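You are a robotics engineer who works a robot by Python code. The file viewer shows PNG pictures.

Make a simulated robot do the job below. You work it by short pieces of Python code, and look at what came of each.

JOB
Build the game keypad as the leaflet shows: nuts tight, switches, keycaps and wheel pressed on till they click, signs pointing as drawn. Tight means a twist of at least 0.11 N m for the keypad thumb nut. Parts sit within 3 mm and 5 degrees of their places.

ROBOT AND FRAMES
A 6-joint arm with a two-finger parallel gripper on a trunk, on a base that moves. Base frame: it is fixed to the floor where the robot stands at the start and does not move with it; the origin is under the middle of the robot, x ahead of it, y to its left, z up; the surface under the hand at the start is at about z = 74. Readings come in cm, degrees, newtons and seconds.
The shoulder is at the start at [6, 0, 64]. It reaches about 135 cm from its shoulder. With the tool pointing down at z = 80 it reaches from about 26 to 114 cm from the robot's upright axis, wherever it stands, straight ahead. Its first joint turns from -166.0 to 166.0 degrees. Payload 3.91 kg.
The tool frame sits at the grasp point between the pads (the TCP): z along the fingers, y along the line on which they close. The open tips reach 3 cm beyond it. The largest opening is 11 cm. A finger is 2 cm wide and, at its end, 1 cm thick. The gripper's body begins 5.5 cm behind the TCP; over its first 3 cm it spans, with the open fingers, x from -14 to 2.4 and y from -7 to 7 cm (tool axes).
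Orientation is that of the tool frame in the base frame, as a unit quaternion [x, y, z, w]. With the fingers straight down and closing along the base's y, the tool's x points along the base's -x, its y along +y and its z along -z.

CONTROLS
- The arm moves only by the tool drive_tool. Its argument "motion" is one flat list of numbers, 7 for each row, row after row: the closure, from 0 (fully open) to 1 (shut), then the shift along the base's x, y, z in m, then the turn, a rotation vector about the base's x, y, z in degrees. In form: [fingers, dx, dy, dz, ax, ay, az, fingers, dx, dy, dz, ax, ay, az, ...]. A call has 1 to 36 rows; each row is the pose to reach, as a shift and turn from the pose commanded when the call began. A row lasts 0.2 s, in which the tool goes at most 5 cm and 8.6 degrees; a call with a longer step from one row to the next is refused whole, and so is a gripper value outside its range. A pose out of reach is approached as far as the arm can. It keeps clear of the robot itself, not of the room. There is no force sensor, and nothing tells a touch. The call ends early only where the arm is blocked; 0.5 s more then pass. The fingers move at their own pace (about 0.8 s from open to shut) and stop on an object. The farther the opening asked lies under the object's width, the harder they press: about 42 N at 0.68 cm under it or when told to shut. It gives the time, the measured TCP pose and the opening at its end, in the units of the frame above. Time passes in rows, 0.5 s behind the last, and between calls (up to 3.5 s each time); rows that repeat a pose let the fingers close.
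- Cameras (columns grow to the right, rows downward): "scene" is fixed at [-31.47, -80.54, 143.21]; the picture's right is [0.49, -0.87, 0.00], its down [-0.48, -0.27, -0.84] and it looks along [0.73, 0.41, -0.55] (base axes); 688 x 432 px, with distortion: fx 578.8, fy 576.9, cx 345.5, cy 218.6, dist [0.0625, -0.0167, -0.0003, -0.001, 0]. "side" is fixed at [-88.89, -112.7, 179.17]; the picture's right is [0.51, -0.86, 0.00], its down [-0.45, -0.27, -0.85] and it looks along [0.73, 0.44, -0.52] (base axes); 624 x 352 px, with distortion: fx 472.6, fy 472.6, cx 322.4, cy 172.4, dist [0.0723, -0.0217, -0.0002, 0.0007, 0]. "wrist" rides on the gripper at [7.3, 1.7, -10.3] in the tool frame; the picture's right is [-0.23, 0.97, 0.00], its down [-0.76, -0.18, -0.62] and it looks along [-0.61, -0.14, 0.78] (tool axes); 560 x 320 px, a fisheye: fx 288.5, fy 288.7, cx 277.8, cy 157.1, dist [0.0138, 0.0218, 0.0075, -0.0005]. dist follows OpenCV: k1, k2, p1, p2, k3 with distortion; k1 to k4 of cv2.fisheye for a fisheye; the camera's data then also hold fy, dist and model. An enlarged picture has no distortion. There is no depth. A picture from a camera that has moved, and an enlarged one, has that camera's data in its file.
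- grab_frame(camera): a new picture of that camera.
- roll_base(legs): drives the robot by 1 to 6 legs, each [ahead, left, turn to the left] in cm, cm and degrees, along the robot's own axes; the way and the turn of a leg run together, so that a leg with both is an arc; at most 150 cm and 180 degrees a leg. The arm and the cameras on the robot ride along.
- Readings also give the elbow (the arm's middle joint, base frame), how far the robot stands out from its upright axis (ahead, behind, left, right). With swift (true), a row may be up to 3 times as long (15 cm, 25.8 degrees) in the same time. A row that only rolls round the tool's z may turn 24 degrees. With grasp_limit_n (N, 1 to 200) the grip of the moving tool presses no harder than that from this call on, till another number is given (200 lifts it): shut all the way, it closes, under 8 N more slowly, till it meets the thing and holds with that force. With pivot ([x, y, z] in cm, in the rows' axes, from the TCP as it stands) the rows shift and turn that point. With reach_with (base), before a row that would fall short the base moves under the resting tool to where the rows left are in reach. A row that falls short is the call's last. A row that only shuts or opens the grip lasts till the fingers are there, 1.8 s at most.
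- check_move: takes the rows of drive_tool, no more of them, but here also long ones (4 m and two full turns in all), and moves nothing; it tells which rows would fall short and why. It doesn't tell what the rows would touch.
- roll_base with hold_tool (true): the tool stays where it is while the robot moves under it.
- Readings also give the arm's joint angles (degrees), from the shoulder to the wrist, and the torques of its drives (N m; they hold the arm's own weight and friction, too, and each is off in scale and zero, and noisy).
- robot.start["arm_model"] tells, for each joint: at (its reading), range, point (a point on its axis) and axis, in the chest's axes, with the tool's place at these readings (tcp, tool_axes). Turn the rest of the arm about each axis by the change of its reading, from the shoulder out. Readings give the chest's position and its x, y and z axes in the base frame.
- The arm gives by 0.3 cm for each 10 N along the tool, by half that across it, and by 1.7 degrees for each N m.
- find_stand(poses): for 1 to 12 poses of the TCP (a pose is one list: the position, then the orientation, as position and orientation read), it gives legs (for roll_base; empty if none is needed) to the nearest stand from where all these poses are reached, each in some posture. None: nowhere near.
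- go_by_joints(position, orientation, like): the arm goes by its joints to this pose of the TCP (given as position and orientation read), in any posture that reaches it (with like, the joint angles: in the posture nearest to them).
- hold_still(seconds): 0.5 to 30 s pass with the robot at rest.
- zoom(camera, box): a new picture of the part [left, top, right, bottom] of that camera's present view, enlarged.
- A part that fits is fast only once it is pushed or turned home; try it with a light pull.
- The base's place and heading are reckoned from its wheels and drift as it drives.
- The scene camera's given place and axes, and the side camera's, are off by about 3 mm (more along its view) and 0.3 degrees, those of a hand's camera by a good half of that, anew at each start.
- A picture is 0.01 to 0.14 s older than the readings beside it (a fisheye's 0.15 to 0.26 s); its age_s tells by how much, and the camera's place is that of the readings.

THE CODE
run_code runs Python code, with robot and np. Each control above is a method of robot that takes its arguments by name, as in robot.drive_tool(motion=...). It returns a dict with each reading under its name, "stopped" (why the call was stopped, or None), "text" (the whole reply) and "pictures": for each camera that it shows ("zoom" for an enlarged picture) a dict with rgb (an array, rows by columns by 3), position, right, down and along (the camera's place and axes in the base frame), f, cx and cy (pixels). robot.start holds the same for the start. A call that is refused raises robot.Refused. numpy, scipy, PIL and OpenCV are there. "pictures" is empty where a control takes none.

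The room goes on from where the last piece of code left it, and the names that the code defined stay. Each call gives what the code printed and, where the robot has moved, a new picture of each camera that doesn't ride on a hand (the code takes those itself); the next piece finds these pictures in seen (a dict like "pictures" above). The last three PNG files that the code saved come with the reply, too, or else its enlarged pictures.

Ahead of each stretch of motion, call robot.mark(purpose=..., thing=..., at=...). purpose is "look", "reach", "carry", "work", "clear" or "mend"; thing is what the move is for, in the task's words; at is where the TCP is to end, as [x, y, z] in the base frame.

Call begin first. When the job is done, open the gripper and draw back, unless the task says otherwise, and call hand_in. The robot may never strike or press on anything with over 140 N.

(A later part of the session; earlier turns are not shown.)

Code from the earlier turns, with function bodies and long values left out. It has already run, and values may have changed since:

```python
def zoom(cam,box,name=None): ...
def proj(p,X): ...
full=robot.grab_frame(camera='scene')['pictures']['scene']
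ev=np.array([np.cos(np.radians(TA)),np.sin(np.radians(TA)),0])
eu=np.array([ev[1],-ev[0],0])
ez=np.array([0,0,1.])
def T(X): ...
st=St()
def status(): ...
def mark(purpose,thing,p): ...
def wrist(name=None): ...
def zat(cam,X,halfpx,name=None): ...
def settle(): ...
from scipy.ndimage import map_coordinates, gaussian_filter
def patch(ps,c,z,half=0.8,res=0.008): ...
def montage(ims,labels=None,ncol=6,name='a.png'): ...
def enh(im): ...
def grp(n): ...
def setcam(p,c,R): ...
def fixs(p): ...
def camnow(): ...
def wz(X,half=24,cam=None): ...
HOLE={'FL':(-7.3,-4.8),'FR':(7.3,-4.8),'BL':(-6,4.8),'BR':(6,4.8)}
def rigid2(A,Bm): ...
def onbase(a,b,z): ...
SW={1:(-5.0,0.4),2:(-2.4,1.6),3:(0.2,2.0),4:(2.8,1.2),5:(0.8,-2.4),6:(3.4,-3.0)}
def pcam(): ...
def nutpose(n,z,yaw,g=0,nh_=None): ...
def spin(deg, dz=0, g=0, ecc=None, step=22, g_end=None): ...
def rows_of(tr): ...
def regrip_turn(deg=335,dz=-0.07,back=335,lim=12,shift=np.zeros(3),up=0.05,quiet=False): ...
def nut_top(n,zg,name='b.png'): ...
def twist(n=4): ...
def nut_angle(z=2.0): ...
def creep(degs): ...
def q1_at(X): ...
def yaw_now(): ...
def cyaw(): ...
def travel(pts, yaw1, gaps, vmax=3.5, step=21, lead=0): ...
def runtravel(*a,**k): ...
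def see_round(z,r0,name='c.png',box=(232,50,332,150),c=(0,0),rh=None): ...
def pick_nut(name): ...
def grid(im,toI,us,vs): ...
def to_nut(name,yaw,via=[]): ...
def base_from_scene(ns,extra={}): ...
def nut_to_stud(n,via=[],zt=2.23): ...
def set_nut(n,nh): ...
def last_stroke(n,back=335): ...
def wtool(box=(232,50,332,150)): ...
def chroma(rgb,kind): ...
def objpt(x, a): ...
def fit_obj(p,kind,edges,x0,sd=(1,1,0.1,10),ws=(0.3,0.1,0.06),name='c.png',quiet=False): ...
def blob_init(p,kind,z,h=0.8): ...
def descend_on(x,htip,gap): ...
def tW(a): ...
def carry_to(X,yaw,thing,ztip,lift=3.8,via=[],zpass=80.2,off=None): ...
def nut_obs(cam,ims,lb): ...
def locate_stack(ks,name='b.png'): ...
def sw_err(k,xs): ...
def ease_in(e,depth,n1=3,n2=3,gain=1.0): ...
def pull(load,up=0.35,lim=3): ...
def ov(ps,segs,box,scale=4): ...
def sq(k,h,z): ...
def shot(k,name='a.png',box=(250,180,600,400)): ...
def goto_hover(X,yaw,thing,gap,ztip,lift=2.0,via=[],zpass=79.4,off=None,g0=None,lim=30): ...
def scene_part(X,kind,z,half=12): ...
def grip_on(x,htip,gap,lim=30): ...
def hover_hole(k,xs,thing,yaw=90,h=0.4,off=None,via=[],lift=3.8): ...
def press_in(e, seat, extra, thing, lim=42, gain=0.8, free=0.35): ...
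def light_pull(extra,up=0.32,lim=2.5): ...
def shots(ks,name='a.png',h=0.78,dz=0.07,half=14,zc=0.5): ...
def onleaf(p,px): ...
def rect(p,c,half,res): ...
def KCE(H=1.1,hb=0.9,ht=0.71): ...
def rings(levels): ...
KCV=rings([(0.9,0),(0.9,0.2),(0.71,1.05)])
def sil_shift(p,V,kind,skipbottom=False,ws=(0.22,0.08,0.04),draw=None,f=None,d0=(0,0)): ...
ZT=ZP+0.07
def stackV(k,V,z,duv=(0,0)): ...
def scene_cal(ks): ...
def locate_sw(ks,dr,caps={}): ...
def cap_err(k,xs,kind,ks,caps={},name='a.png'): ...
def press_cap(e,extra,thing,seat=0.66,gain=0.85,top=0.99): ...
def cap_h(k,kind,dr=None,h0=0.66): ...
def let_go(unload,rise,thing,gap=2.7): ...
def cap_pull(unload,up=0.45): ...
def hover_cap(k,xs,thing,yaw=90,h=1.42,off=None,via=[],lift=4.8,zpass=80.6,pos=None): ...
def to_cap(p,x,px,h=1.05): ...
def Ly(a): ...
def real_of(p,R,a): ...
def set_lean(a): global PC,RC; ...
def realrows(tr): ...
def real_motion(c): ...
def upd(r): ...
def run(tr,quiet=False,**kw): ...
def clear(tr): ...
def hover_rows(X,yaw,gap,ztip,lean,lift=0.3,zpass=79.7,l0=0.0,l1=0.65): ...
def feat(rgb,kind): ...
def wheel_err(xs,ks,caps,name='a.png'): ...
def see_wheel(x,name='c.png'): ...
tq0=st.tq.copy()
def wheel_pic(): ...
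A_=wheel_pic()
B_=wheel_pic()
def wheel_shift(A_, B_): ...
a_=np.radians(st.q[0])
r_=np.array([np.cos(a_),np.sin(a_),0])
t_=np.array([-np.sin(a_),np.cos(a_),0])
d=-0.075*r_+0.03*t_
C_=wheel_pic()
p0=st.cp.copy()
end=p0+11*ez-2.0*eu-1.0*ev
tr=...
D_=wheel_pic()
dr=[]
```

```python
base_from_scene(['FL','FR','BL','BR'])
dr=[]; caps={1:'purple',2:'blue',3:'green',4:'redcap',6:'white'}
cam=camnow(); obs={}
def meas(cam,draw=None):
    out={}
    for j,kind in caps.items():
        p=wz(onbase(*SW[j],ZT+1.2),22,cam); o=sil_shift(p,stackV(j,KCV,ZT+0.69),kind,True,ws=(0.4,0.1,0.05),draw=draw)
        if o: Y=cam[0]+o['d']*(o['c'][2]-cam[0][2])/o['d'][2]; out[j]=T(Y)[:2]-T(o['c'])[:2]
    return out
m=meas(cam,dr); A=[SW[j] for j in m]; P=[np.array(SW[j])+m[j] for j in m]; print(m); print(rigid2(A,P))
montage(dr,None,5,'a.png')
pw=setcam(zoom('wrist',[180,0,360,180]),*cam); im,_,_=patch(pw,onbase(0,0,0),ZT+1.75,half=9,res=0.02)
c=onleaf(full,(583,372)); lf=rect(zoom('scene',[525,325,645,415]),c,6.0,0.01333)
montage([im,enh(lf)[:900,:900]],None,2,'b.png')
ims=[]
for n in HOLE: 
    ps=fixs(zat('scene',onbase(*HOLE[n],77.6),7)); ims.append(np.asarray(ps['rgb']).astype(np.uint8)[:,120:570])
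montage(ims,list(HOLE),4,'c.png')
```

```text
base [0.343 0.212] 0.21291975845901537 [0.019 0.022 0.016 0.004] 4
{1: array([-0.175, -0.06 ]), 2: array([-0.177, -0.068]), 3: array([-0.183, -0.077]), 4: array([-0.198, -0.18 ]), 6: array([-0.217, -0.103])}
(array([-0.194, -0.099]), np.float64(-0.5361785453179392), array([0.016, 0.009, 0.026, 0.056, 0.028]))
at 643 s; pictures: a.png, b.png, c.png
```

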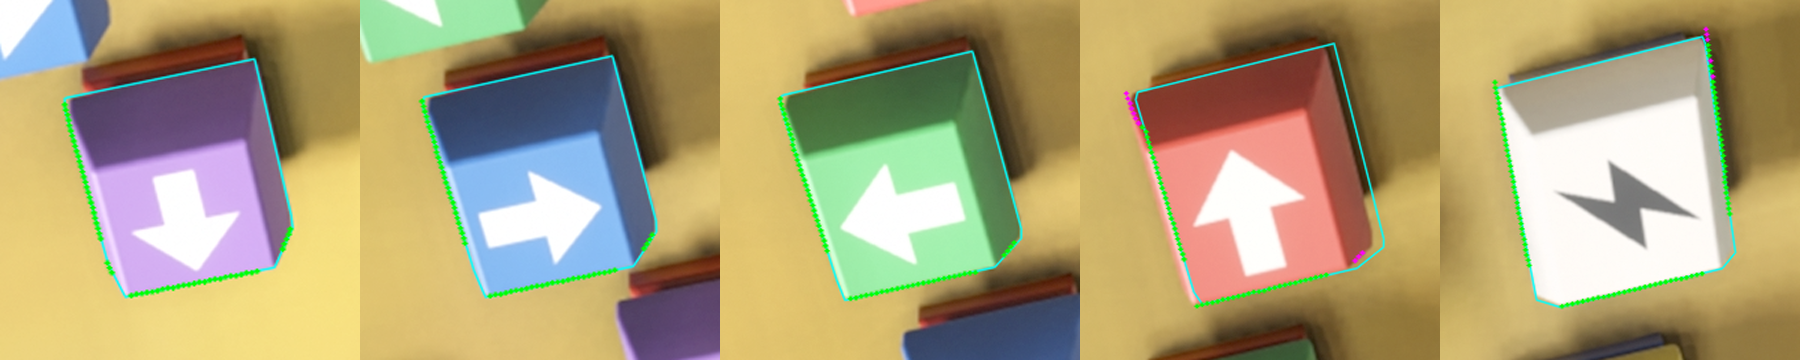

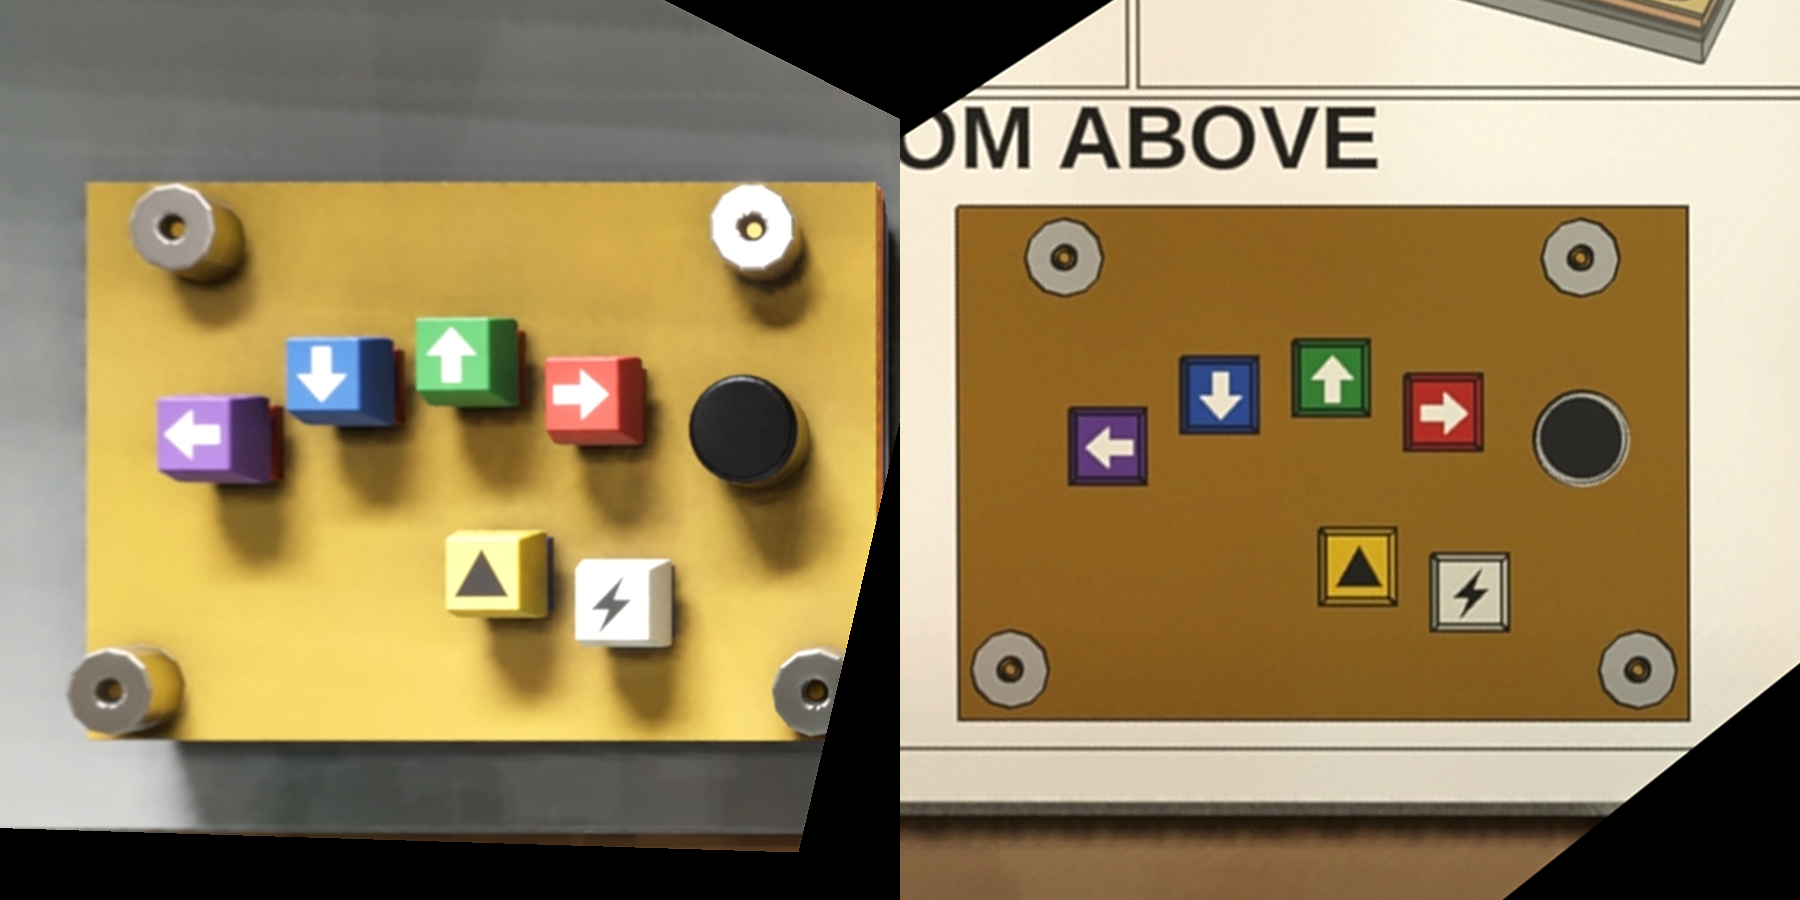

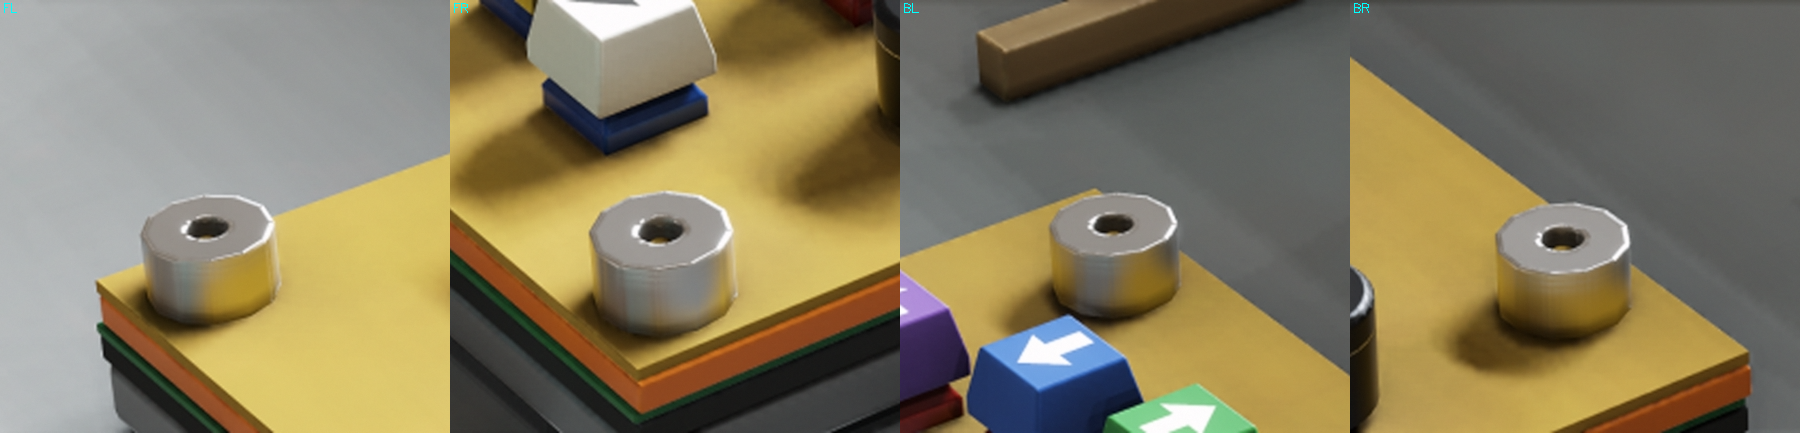

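Request:
hand_in()

```text
Handed in.
```

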